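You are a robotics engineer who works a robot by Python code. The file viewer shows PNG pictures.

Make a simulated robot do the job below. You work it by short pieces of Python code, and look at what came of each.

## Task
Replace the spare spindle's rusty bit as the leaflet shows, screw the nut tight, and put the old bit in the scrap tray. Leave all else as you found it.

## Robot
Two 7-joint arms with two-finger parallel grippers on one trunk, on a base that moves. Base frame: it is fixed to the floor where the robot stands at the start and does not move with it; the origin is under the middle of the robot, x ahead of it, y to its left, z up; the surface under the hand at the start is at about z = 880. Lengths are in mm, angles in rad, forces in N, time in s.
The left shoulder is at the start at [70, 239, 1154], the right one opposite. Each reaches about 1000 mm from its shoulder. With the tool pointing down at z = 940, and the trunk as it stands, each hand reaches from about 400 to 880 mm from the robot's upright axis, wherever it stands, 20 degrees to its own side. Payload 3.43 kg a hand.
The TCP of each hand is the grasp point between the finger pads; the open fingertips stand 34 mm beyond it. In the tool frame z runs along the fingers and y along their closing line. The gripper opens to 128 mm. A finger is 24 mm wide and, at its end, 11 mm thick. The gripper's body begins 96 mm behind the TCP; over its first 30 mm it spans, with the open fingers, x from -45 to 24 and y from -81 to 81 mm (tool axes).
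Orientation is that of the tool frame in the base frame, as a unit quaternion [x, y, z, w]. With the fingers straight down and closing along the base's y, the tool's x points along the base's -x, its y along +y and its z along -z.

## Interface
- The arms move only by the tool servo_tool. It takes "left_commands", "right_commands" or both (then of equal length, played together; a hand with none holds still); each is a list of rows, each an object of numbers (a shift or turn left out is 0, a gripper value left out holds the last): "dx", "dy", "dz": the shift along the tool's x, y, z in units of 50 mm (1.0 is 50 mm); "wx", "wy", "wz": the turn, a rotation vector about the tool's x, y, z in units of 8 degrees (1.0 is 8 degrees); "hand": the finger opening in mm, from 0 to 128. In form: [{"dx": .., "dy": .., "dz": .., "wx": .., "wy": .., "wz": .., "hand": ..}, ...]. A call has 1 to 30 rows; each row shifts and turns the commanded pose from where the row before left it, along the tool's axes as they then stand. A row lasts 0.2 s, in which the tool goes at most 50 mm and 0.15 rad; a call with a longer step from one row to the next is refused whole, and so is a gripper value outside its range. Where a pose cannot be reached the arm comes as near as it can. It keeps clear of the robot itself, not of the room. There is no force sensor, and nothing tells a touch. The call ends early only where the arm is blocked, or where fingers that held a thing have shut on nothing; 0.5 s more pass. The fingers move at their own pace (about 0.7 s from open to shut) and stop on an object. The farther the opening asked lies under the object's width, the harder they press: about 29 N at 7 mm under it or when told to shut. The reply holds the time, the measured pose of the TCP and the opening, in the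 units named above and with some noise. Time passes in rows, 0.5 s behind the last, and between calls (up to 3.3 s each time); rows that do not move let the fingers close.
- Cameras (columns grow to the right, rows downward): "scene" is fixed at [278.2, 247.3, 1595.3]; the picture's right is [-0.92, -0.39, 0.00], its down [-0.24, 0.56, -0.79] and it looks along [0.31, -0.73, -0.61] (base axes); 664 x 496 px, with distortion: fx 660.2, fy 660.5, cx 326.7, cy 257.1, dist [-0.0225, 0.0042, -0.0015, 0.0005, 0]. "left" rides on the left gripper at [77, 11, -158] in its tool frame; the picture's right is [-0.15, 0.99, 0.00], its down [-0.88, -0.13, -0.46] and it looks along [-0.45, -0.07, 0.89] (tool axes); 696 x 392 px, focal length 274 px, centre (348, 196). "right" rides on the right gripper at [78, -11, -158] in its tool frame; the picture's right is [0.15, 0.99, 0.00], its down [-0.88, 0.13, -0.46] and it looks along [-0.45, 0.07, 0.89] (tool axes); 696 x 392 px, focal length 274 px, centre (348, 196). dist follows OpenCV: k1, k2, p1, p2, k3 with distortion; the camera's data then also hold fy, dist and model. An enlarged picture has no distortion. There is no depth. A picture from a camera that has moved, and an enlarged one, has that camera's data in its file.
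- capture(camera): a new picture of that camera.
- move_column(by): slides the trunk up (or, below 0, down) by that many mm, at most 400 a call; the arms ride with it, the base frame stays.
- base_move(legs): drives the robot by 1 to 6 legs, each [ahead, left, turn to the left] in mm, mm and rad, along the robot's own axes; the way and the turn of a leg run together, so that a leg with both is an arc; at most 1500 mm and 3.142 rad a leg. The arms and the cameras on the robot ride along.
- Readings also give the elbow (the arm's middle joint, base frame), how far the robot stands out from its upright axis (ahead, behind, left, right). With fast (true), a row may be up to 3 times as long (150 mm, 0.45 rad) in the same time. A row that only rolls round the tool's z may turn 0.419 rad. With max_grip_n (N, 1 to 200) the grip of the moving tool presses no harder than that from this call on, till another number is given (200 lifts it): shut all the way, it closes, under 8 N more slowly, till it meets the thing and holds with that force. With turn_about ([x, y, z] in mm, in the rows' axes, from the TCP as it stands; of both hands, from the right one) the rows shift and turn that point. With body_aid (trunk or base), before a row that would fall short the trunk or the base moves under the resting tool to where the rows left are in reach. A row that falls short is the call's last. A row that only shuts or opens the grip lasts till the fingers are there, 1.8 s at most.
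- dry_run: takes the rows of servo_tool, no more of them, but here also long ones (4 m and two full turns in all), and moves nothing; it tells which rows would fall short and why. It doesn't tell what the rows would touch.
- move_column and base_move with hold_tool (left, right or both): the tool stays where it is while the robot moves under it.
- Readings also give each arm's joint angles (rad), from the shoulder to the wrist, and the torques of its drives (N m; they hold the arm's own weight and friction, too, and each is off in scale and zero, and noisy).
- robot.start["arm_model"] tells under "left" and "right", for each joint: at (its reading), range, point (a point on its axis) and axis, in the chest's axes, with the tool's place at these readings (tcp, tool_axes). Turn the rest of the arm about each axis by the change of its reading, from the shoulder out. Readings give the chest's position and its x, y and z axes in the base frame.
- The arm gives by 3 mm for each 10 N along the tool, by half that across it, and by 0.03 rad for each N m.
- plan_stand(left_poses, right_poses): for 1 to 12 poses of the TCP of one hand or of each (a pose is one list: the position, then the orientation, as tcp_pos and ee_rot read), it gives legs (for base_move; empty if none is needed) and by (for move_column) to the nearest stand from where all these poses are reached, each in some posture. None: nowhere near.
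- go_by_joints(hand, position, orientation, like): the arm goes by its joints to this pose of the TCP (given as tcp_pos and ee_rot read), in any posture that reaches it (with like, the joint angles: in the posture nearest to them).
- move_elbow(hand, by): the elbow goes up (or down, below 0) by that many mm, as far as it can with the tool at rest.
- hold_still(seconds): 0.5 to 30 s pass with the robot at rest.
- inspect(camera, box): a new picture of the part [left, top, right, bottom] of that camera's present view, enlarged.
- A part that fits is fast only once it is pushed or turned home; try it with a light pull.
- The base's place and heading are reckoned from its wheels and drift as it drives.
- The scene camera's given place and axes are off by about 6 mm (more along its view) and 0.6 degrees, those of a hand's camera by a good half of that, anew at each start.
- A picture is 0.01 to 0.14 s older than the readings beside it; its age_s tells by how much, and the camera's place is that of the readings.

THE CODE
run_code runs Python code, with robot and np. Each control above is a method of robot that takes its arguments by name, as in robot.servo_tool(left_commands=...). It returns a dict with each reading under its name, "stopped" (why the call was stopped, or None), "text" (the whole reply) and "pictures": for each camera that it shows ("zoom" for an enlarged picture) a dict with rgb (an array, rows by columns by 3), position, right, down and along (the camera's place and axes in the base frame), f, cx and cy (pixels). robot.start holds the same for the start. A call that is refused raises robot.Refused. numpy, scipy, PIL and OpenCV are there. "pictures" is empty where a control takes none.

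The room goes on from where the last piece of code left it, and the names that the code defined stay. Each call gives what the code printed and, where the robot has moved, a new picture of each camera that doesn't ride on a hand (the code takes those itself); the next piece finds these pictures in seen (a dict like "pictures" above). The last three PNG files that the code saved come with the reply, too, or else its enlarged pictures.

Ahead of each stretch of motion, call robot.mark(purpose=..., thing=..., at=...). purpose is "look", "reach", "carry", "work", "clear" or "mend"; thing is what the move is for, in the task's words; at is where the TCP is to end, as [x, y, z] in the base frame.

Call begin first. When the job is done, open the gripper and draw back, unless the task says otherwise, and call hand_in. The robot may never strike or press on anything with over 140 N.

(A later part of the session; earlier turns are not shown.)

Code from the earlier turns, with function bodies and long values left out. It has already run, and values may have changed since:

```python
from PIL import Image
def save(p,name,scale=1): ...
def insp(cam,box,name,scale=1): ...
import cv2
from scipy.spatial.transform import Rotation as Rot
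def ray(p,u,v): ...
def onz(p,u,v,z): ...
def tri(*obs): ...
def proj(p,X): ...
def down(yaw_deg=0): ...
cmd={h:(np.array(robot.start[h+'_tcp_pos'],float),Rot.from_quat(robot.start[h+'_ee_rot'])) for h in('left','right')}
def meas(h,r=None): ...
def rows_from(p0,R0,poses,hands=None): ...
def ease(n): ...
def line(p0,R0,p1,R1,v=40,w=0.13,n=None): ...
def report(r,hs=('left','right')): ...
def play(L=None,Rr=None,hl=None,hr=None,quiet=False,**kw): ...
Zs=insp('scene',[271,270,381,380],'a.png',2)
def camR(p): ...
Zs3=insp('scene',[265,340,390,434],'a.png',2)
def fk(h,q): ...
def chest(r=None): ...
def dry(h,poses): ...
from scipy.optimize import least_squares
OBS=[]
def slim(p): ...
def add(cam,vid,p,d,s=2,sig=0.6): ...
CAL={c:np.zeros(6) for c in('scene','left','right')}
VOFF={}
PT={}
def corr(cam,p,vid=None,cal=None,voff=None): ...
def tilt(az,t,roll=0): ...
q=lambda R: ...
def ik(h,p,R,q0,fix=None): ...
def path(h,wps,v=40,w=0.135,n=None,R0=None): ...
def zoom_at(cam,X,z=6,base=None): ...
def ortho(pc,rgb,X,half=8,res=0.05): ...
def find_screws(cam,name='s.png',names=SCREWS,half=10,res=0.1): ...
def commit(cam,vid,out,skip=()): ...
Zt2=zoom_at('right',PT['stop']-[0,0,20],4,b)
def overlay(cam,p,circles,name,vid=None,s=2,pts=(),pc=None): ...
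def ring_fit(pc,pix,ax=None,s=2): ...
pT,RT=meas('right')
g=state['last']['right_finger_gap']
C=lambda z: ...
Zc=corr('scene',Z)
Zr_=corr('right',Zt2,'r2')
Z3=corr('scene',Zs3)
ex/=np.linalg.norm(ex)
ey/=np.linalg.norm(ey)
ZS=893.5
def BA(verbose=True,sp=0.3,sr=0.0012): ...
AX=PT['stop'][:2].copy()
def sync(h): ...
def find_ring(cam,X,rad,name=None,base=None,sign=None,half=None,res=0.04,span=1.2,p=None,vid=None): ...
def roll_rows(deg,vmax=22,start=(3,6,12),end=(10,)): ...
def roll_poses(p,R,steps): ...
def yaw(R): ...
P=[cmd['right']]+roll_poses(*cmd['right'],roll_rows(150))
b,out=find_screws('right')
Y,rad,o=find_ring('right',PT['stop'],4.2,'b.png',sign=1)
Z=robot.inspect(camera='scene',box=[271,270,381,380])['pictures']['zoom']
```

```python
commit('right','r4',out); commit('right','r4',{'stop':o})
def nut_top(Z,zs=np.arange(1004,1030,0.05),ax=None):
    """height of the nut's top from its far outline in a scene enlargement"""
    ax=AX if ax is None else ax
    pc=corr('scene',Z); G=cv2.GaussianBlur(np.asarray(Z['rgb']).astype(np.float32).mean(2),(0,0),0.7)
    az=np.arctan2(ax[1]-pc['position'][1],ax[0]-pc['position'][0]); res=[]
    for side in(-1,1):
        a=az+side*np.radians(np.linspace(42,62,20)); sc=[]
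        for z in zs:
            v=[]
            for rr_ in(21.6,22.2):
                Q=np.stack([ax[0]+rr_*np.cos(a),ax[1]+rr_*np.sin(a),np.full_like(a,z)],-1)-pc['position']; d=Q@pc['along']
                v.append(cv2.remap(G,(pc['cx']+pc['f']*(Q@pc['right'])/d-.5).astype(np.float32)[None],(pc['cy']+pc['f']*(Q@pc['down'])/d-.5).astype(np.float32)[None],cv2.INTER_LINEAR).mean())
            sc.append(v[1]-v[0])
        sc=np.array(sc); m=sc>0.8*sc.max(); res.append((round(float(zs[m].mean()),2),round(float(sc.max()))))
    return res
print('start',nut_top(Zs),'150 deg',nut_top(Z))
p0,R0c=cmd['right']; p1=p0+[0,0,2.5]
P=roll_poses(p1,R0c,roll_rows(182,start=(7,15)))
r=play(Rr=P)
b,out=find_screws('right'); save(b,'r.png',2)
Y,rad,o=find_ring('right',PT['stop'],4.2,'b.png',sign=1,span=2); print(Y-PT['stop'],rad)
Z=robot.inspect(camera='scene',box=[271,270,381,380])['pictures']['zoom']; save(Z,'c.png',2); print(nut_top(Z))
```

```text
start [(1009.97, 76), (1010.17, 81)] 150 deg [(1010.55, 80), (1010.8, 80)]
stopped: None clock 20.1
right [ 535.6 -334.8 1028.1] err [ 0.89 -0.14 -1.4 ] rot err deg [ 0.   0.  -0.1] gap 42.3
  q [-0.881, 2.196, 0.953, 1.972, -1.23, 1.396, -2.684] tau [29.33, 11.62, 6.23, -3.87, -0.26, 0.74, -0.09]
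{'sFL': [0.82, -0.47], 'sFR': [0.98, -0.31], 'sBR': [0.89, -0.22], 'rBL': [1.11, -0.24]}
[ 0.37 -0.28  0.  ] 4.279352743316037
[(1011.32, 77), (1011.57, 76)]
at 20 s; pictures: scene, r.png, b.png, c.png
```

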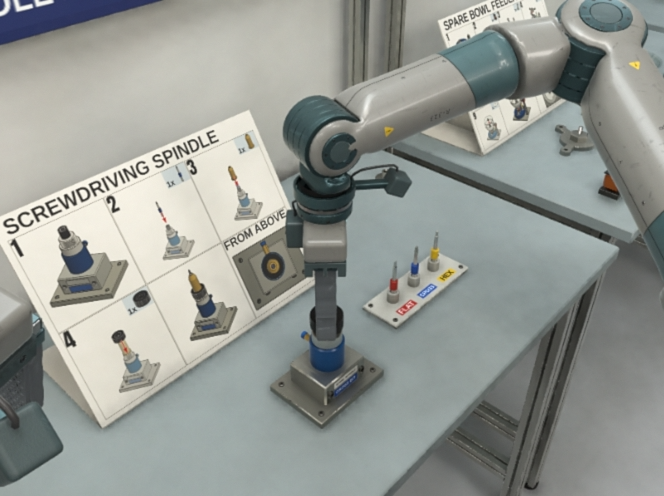

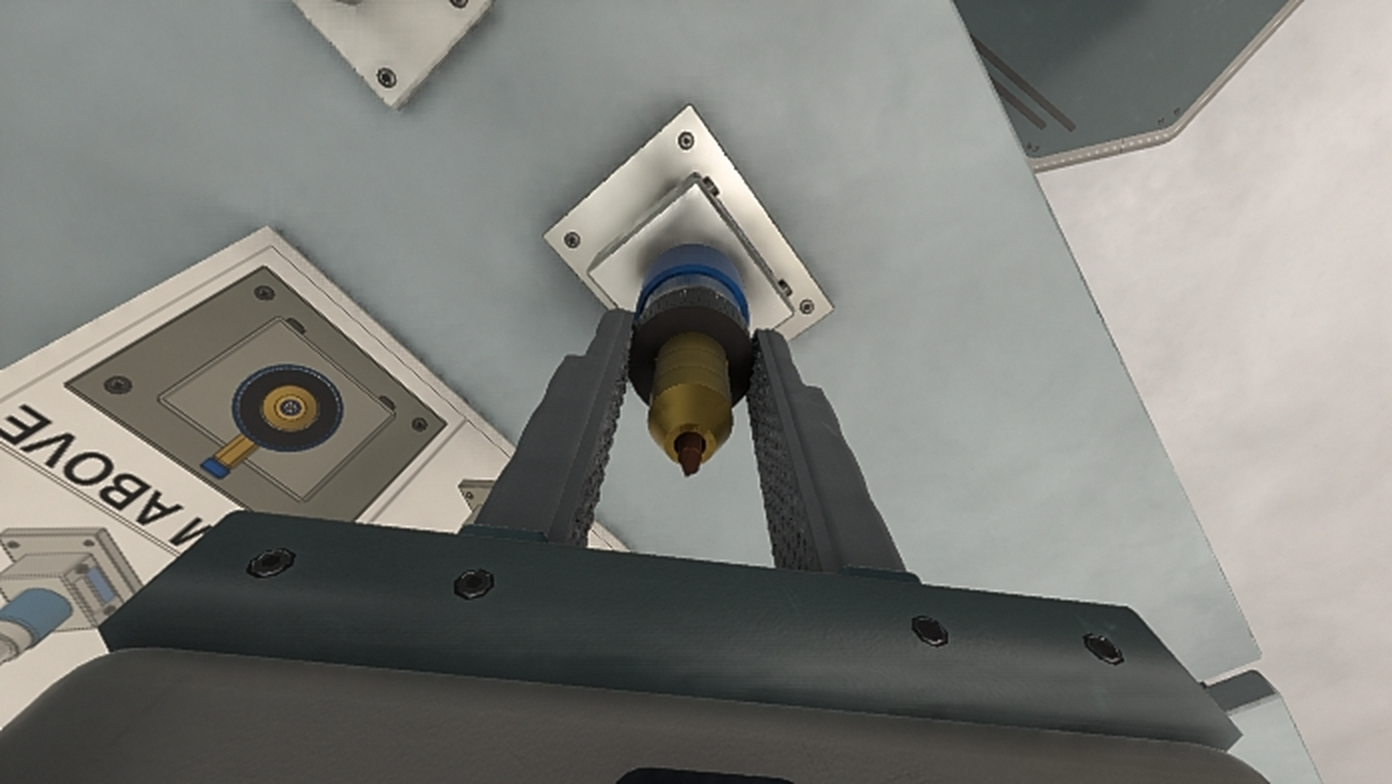

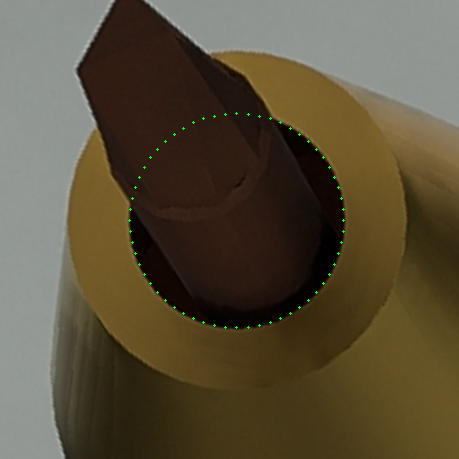

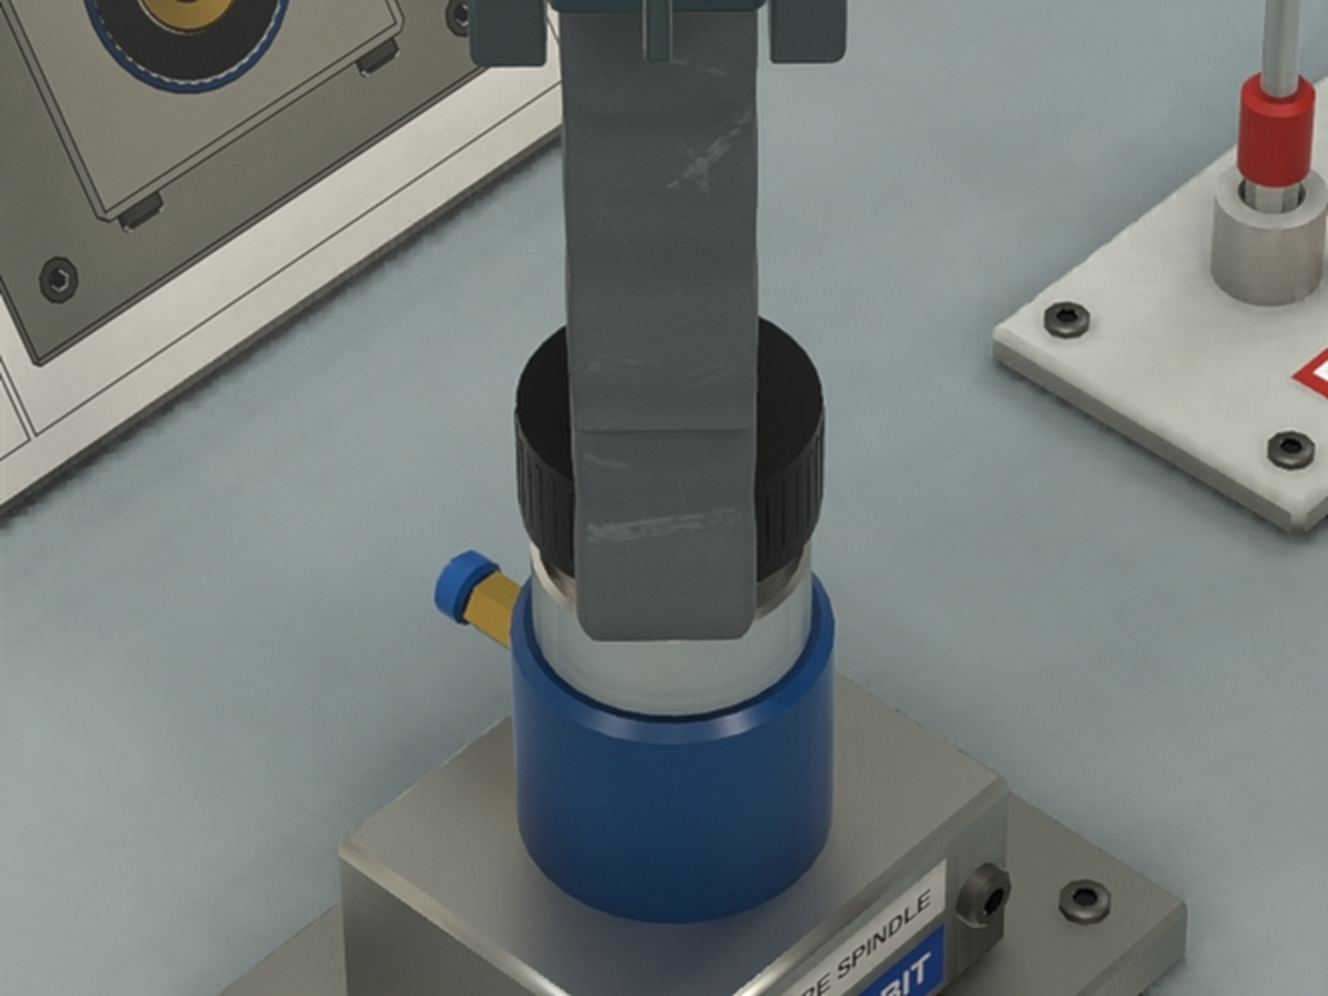

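```python
commit('right','r5',out); commit('right','r5',{'stop':o})
TURN=332; nv=6
def view(with_stop=True):
    global nv
    b,out=find_screws('right'); vid='r%d'%nv; nv+=1
    commit('right',vid,out)
    if with_stop:
        d=np.mean([v[2] for v in out.values()],0)
        Y,rad,o=find_ring('right',PT['stop']+d,4.25,None,sign=1,base=b); print('stop',Y-PT['stop'],rad)
        if abs(rad-4.27)<0.12: commit('right',vid,{'stop':o})
    return b,vid
P=[cmd['right']]+roll_poses(*cmd['right'],roll_rows(-320,vmax=23.5,start=(8,17),end=(12,)))
r=play(Rr=P,hr=[54]+[None]*(len(P)-1))
b,vid=view()
p0,R0c=cmd['right']; p1=p0+[0,0,2.5]
P=[cmd['right']]+roll_poses(p1,R0c,roll_rows(330,start=(7,15)))
r=play(Rr=P,hr=[0]+[None]*(len(P)-1)); TURN+=330
b,vid=view(); save(b,'r.png',2)
Z=robot.inspect(camera='scene',box=[271,270,381,380])['pictures']['zoom']; save(Z,'c.png',2); print(nut_top(Z))
```

```text
stopped: None clock 24.4
right [ 533.7 -336.6 1029.3] err [-1.01 -1.94 -0.2 ] rot err deg [ 0.06 -0.1  -0.24] gap 54.6
  q [-0.574, 2.447, 0.426, 1.972, -0.977, 1.038, 2.712] tau [27.54, 12.92, 4.47, -4.88, 0.03, 0.11, 0.04]
{'sFR': [-0.03, -0.66], 'sBR': [-0.14, -0.63]}
stop [-0.25 -0.73  0.  ] 4.277499073643732
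stopped: None clock 28.8
right [ 533.7 -335.4 1030.6] err [-1.01 -0.74 -1.4 ] rot err deg [ 0.08  0.14 -0.28] gap 43.1
  q [-0.901, 2.187, 0.99, 1.97, -1.234, 1.422, -2.852] tau [29.79, 10.03, 6.76, -5.01, -0.92, 0.14, -0.09]
{'sFL': [0.57, -0.53], 'sFR': [0.42, -0.63], 'sBR': [0.52, -0.65], 'rBL': [0.56, -0.92]}
stop [ 0.41 -0.64  0.  ] 4.306197582679897
[(1005.05, 0), (1012.97, 65)]
at 29 s; pictures: scene, s.png, r.png, c.png
```

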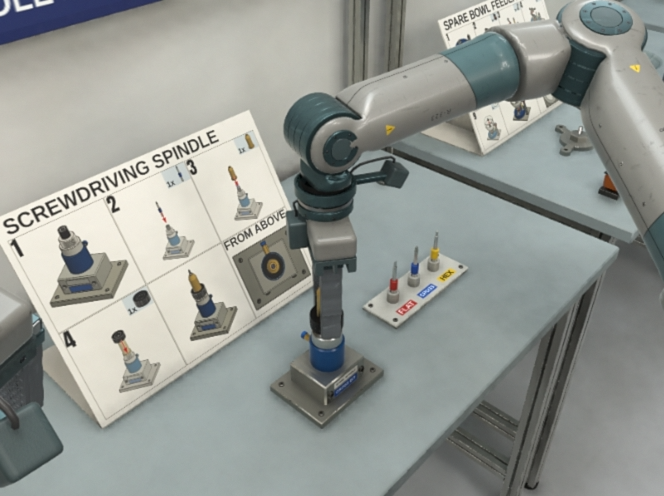

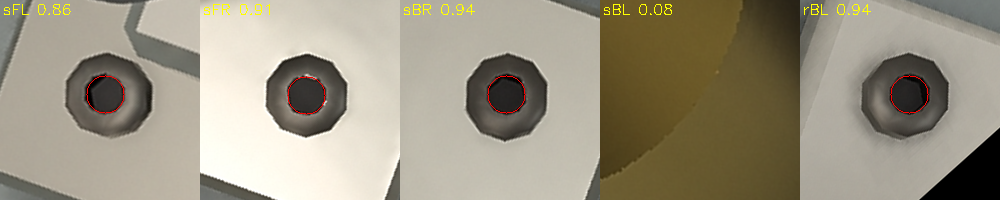

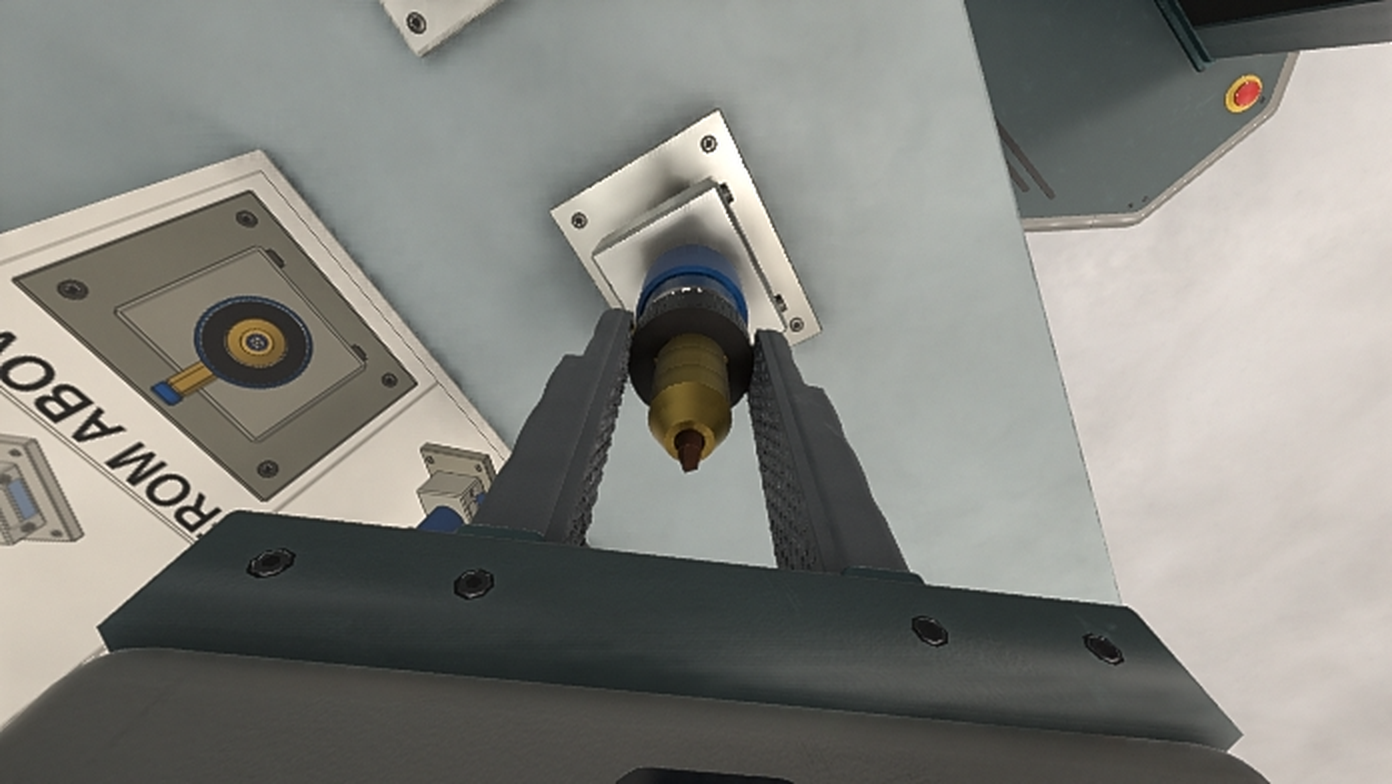

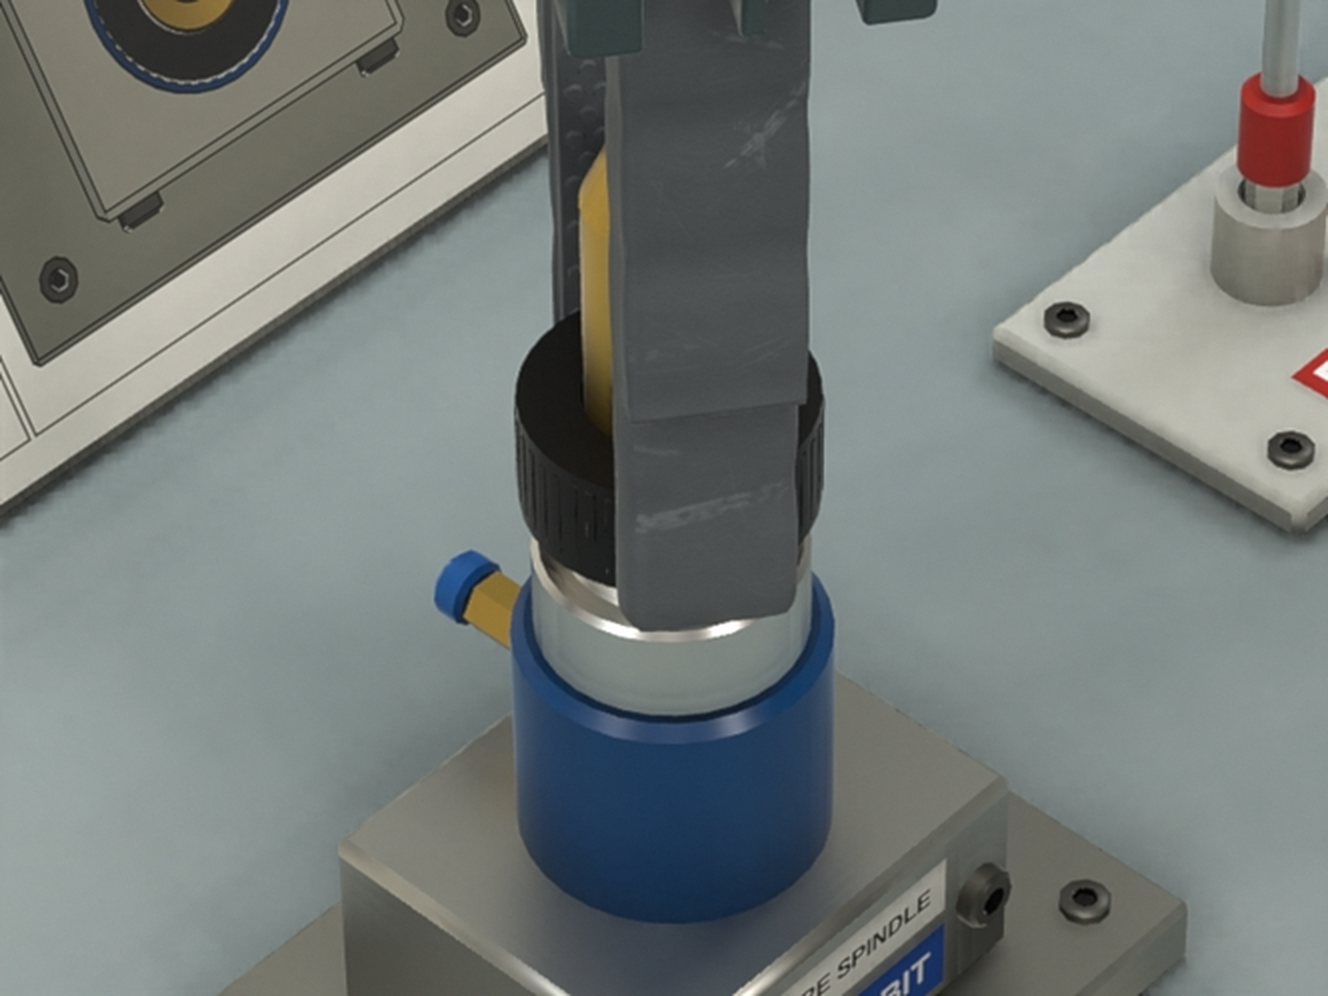

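```python
p0,R0c=cmd['right']
P=[cmd['right']]+roll_poses(p0+[0.6,0.8,-2.2],R0c,roll_rows(-330,vmax=23.5,start=(8,17),end=(12,)))
r=play(Rr=P,hr=[54]+[None]*(len(P)-1))
b,vid=view()
p0,R0c=cmd['right']; p1=p0+[0,0,3.0]
P=[cmd['right']]+roll_poses(p1,R0c,roll_rows(330,start=(7,15)))
r=play(Rr=P,hr=[0]+[None]*(len(P)-1)); TURN+=330
b,vid=view(); save(b,'r.png',2)
Z=robot.inspect(camera='scene',box=[271,270,381,380])['pictures']['zoom']; save(Z,'c.png',2); print(nut_top(Z))
```

```text
stopped: None clock 33.1
right [ 534.4 -335.5 1031.7] err [-0.91 -1.64  1.9 ] rot err deg [ 0.02 -0.26 -0.09] gap 54.4
  q [-0.569, 2.456, 0.417, 1.972, -0.969, 1.031, 2.702] tau [26.14, 11.5, 4.69, -4.87, -0.03, 0.15, 0.03]
{'sFR': [0.06, -0.66], 'sBR': [0.13, -0.79]}
stop [ 0.19 -0.63  0.  ] 4.2953149355568465
stopped: None clock 37.5
right [ 535.3 -335.5 1031.6] err [-0.01 -1.64 -1.2 ] rot err deg [-0.03  0.11 -0.17] gap 43.4
  q [-0.908, 2.187, 1.002, 1.967, -1.236, 1.431, -2.852] tau [30.03, 10.69, 7.21, -4.64, -0.6, -0.28, -0.11]
{'sFL': [1.01, -0.7], 'sFR': [0.81, -0.9], 'sBR': [1.04, -1.0], 'rBL': [1.05, -1.36]}
stop [ 0.96 -0.75  0.  ] 4.315844810321964
[(1028.2, 7), (1014.37, 57)]
at 38 s; pictures: scene, s.png, r.png, c.png
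```

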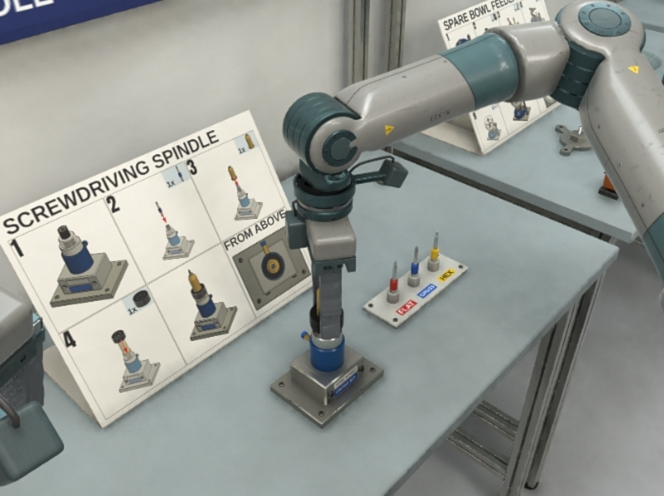

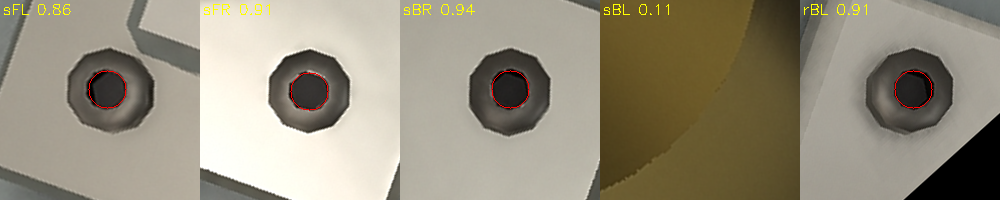

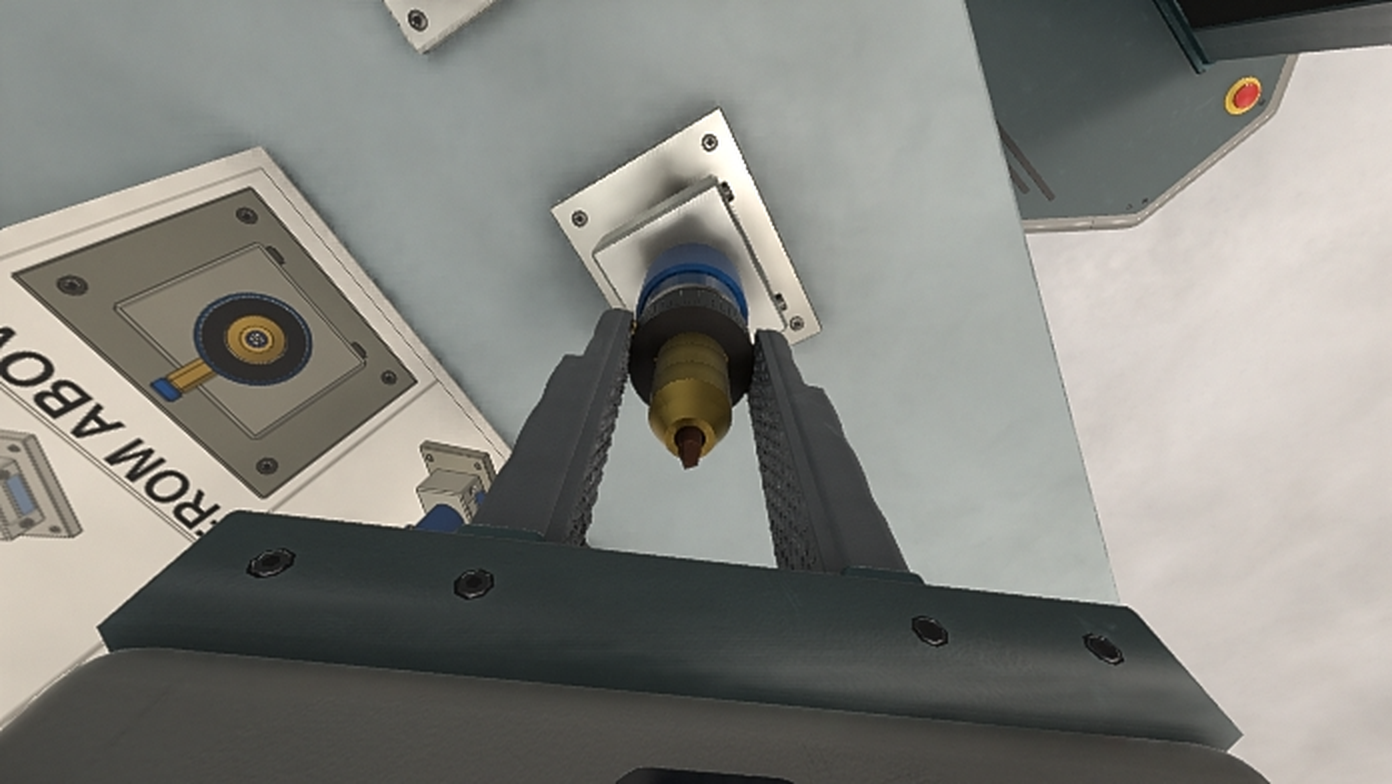

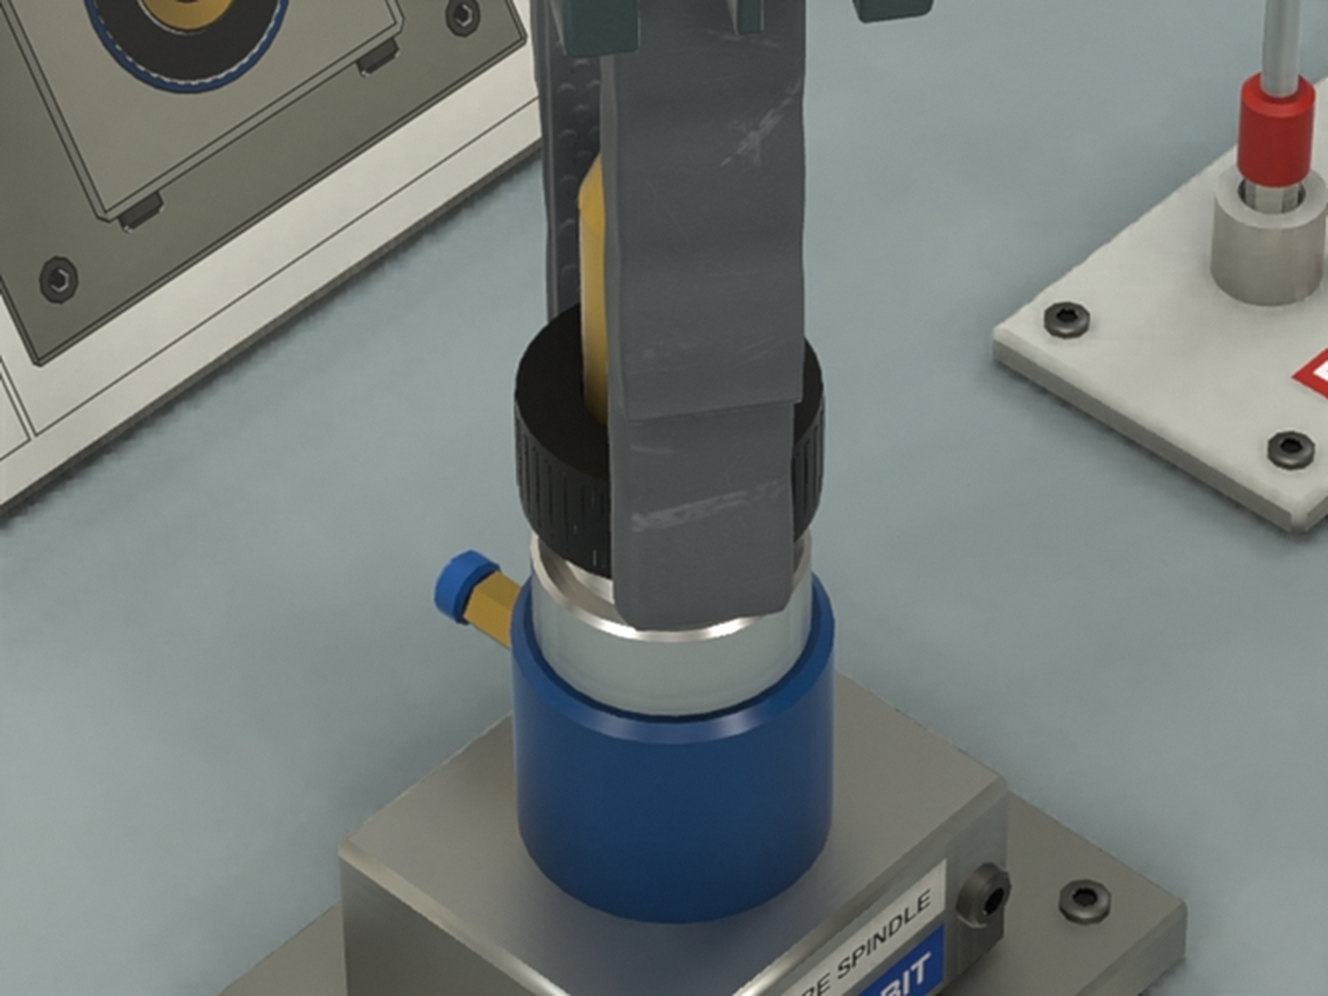

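```python
p0,R0c=cmd['right']
r=play(Rr=[(p0+[0,0,3.0],R0c)])
Z=robot.inspect(camera='scene',box=[271,270,381,380])['pictures']['zoom']; print(nut_top(Z))
b,vid=view(); save(Z,'c.png',2)
print(r['text'])
```

```text
stopped: None clock 38.1
right [ 535.3 -335.5 1031.6] err [-0.01 -1.64 -4.2 ] rot err deg [ 0.08  0.14 -0.03] gap 43.4
  q [-0.904, 2.185, 1.002, 1.97, -1.236, 1.433, -2.852] tau [35.11, 10.59, 7.99, -4.91, -0.54, 0.23, -0.04]
[(1028.87, 6), (1014.37, 56)]
{'sFL': [1.09, -0.71], 'sFR': [0.84, -0.9], 'sBR': [1.01, -1.06], 'rBL': [0.94, -1.36]}
stop [ 0.99 -0.77  0.  ] 4.315344594232463
clock: 38.1
left_tcp_pos: [588.7, 131.0, 1231.3]
left_ee_rot: [0.001, 0.988, 0.001, 0.157]
left_finger_gap: 127.8
left_joint angles: [2.14, 0.546, -1.518, 1.745, -1.328, 1.71, -1.922]
left_joint torques: [23.39, -2.57, 4.31, -3.9, 0.19, -0.07, 0.36]
left_elbow: [389.9, 436.3, 1360.5]
right_tcp_pos: [535.3, -335.5, 1031.6]
right_ee_rot: [-0.292, 0.956, 0.001, -0.001]
right_finger_gap: 43.4
right_joint angles: [-0.904, 2.185, 1.002, 1.97, -1.236, 1.433, -2.852]
right_joint torques: [35.11, 10.59, 7.99, -4.91, -0.54, 0.23, -0.04]
right_elbow: [292.7, -573.0, 1305.8]
right joints allow a turn about the tool's z of: [6.109, -0.175]
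trunk travel left (down, up): [-634.0, 306.0]
robot x, y, heading: [1.5, -1.0, -0.002]
stands out: [612.0, 299.0, 503.0, 659.0]
chest position: [4.1, -0.4, 1153.1]
chest axes: [[1.0, 0.0002, -0.0044], [-0.0002, 1.0, 0.0009], [0.0044, -0.0009, 1.0]]
at 38 s; pictures: scene, s.png, c.png
```

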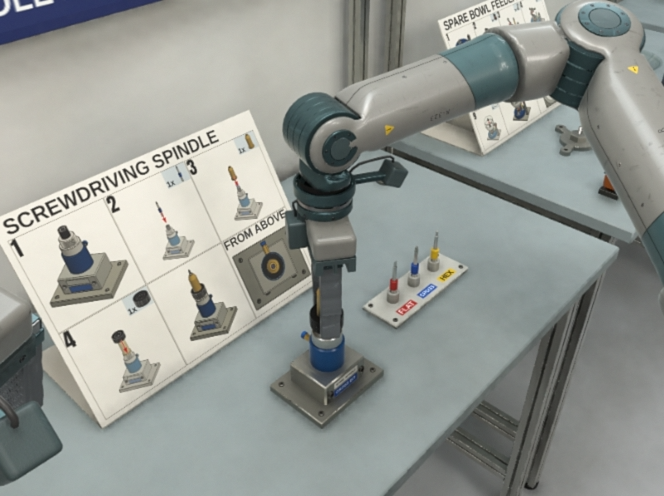

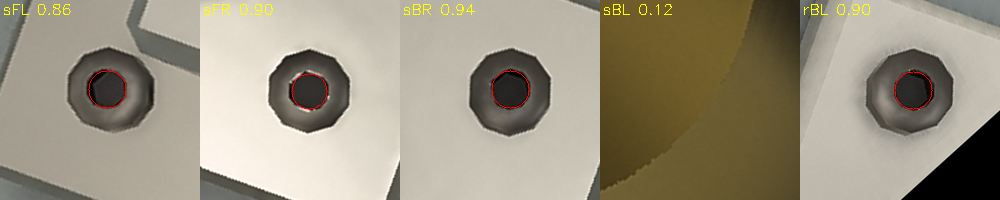

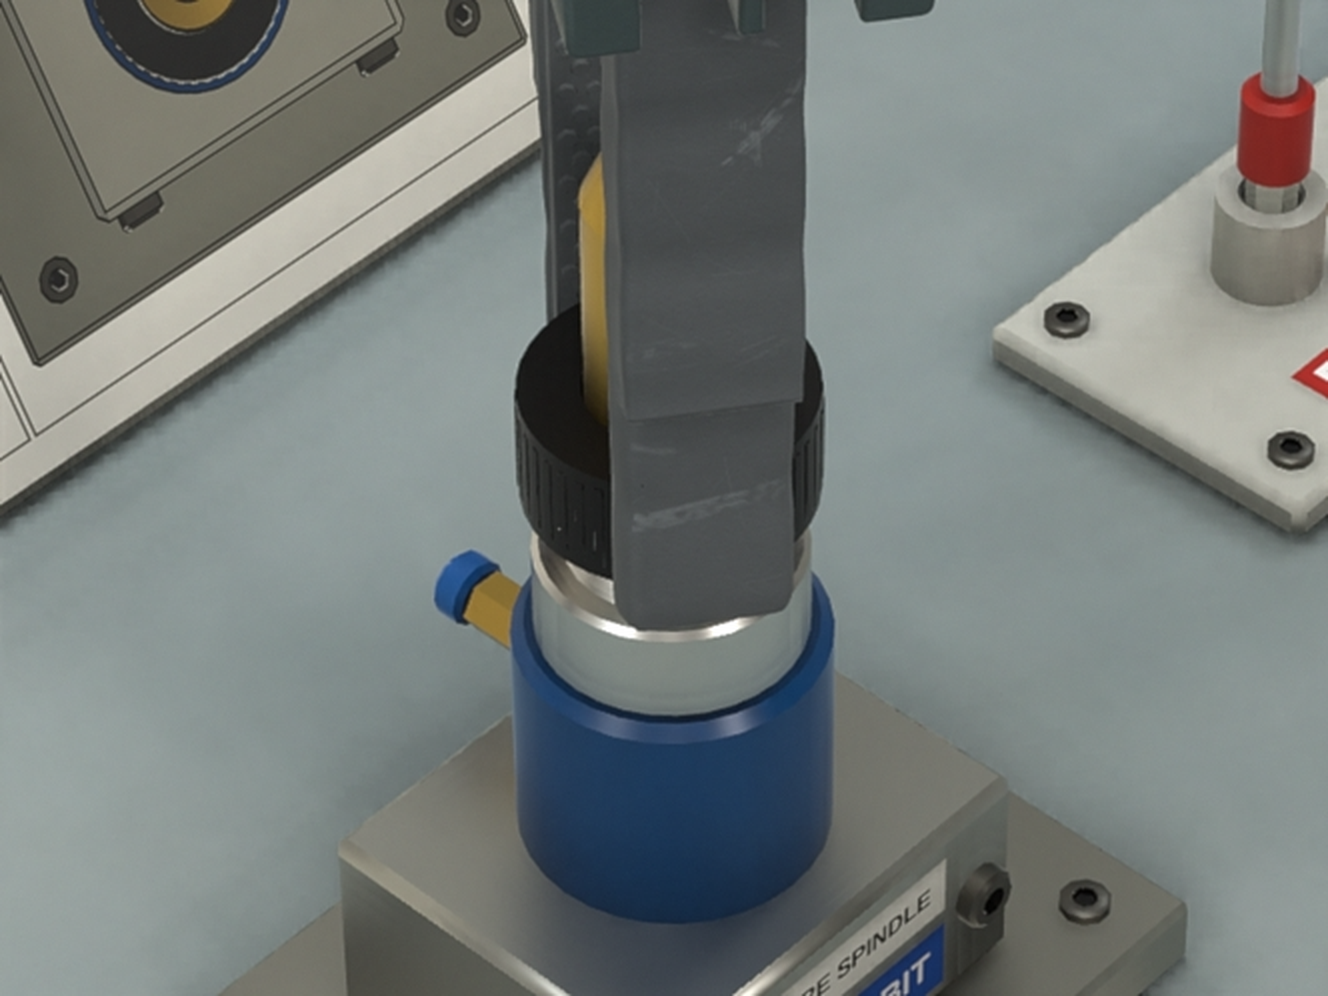

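```python
p0,R0c=cmd['right']; p1=p0+[0,0,-4.8]
P=[(p1,R0c),(p1,R0c)]+roll_poses(p1,R0c,roll_rows(-330,vmax=23.5,start=(8,17),end=(12,)))
r=play(Rr=P,hr=[None,54]+[None]*(len(P)-2))
b,vid=view()
p0,R0c=cmd['right']; p1=p0+[0,0,4.0]
P=[cmd['right']]+roll_poses(p1,R0c,roll_rows(330,start=(7,15)))
r=play(Rr=P,hr=[0]+[None]*(len(P)-1)); TURN+=330
b,vid=view()
Z=robot.inspect(camera='scene',box=[271,270,381,380])['pictures']['zoom']; save(Z,'c.png',2); print(nut_top(Z))
```

```text
stopped: None clock 42.4
right [ 535.6 -334.7 1031.4] err [ 0.29 -0.84  0.4 ] rot err deg [ 0.06 -0.1   0.01] gap 54.4
  q [-0.548, 2.498, 0.367, 1.969, -0.92, 0.99, 2.662] tau [26.27, 11.31, 4.47, -5.09, -0.09, 0.13, 0.05]
{'sFR': [0.28, 0.51], 'sBR': [0.2, 0.58]}
stop [-0.03 -0.04  0.  ] 4.268546057473785
stopped: None clock 46.9
right [ 535.1 -335.1 1032.9] err [-0.21 -1.24 -2.1 ] rot err deg [ 0.14 -0.08 -0.06] gap 43.1
  q [-0.908, 2.183, 1.007, 1.969, -1.236, 1.433, -2.852] tau [32.82, 10.54, 7.81, -4.26, -0.44, 0.52, -0.14]
{'sFL': [1.02, -0.06], 'sFR': [0.76, -0.2], 'sBR': [0.81, -0.43], 'rBL': [0.63, -0.69]}
stop [ 0.92 -0.35  0.  ] 4.317385177265435
[(1022.57, 10), (1015.75, 48)]
at 47 s; pictures: scene, s.png, c.png
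```

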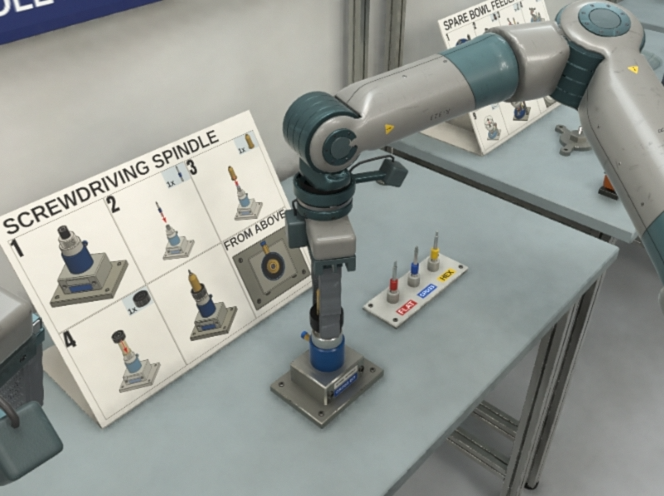

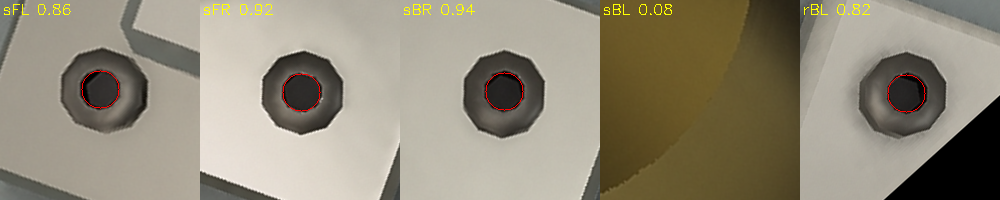

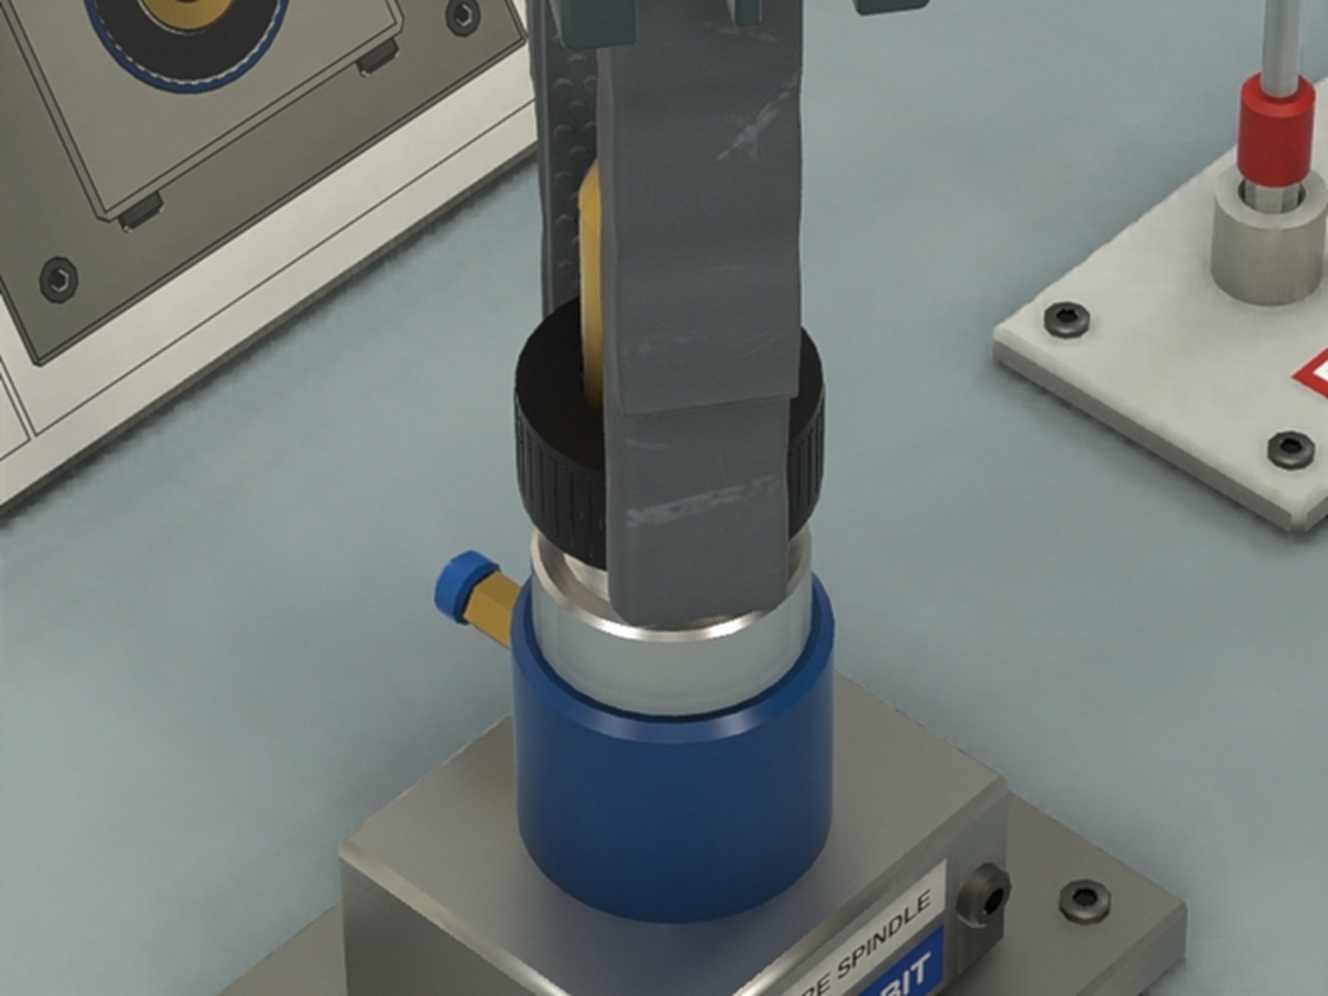

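```python
def unscrew_stroke():
    global TURN,Z
    p0,R0c=cmd['right']; p1=p0+[0,0,-2.6]
    P=[(p1,R0c),(p1,R0c)]+roll_poses(p1,R0c,roll_rows(-330,vmax=23.5,start=(8,17),end=(12,)))
    r=play(Rr=P,hr=[None,54]+[None]*(len(P)-2))
    if r['stopped']: return None
    p0,R0c=cmd['right']; p1=p0+[0,0,4.0]
    P=[cmd['right']]+roll_poses(p1,R0c,roll_rows(330,start=(7,15)))
    r=play(Rr=P,hr=[0]+[None]*(len(P)-1)); TURN+=330
    if r['stopped']: return None
    Z=robot.inspect(camera='scene',box=[271,270,381,380])['pictures']['zoom']; save(Z,'c.png',2); h=nut_top(Z); print(TURN,h)
    return h[1][0]
last=1015.75
for k in range(2):
    h=unscrew_stroke()
    if h is None or abs(h-last-1.38)>0.25: break
    last=h
b,vid=view(); save(b,'r.png',2)
```

```text
stopped: None clock 51.2
right [ 534.8 -335.5 1032.3] err [-0.51 -1.64 -0.1 ] rot err deg [ 0.   -0.    0.01] gap 54.2
  q [-0.559, 2.473, 0.394, 1.969, -0.942, 1.018, 2.679] tau [26.2, 11.54, 4.58, -4.81, -0.08, 0.13, 0.05]
stopped: None clock 55.7
right [ 534.3 -336.5 1036.3] err [-1.01 -2.64 -0.1 ] rot err deg [ 0.21 -0.3  -0.03] gap 43.4
  q [-0.89, 2.185, 0.988, 1.969, -1.232, 1.424, -2.857] tau [28.05, 11.07, 6.26, -2.74, -0.09, 0.08, -0.08]
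1652 [(1005.5, 1), (1019.37, 60)]
{'sFL': [1.31, -0.94], 'sFR': [1.33, -0.61], 'sBR': [1.17, -0.69], 'rBL': [1.3, -0.59]}
stop [ 1.36 -0.98  0.  ] 4.2684778852152325
at 56 s; pictures: scene, c.png, s.png, r.png
```

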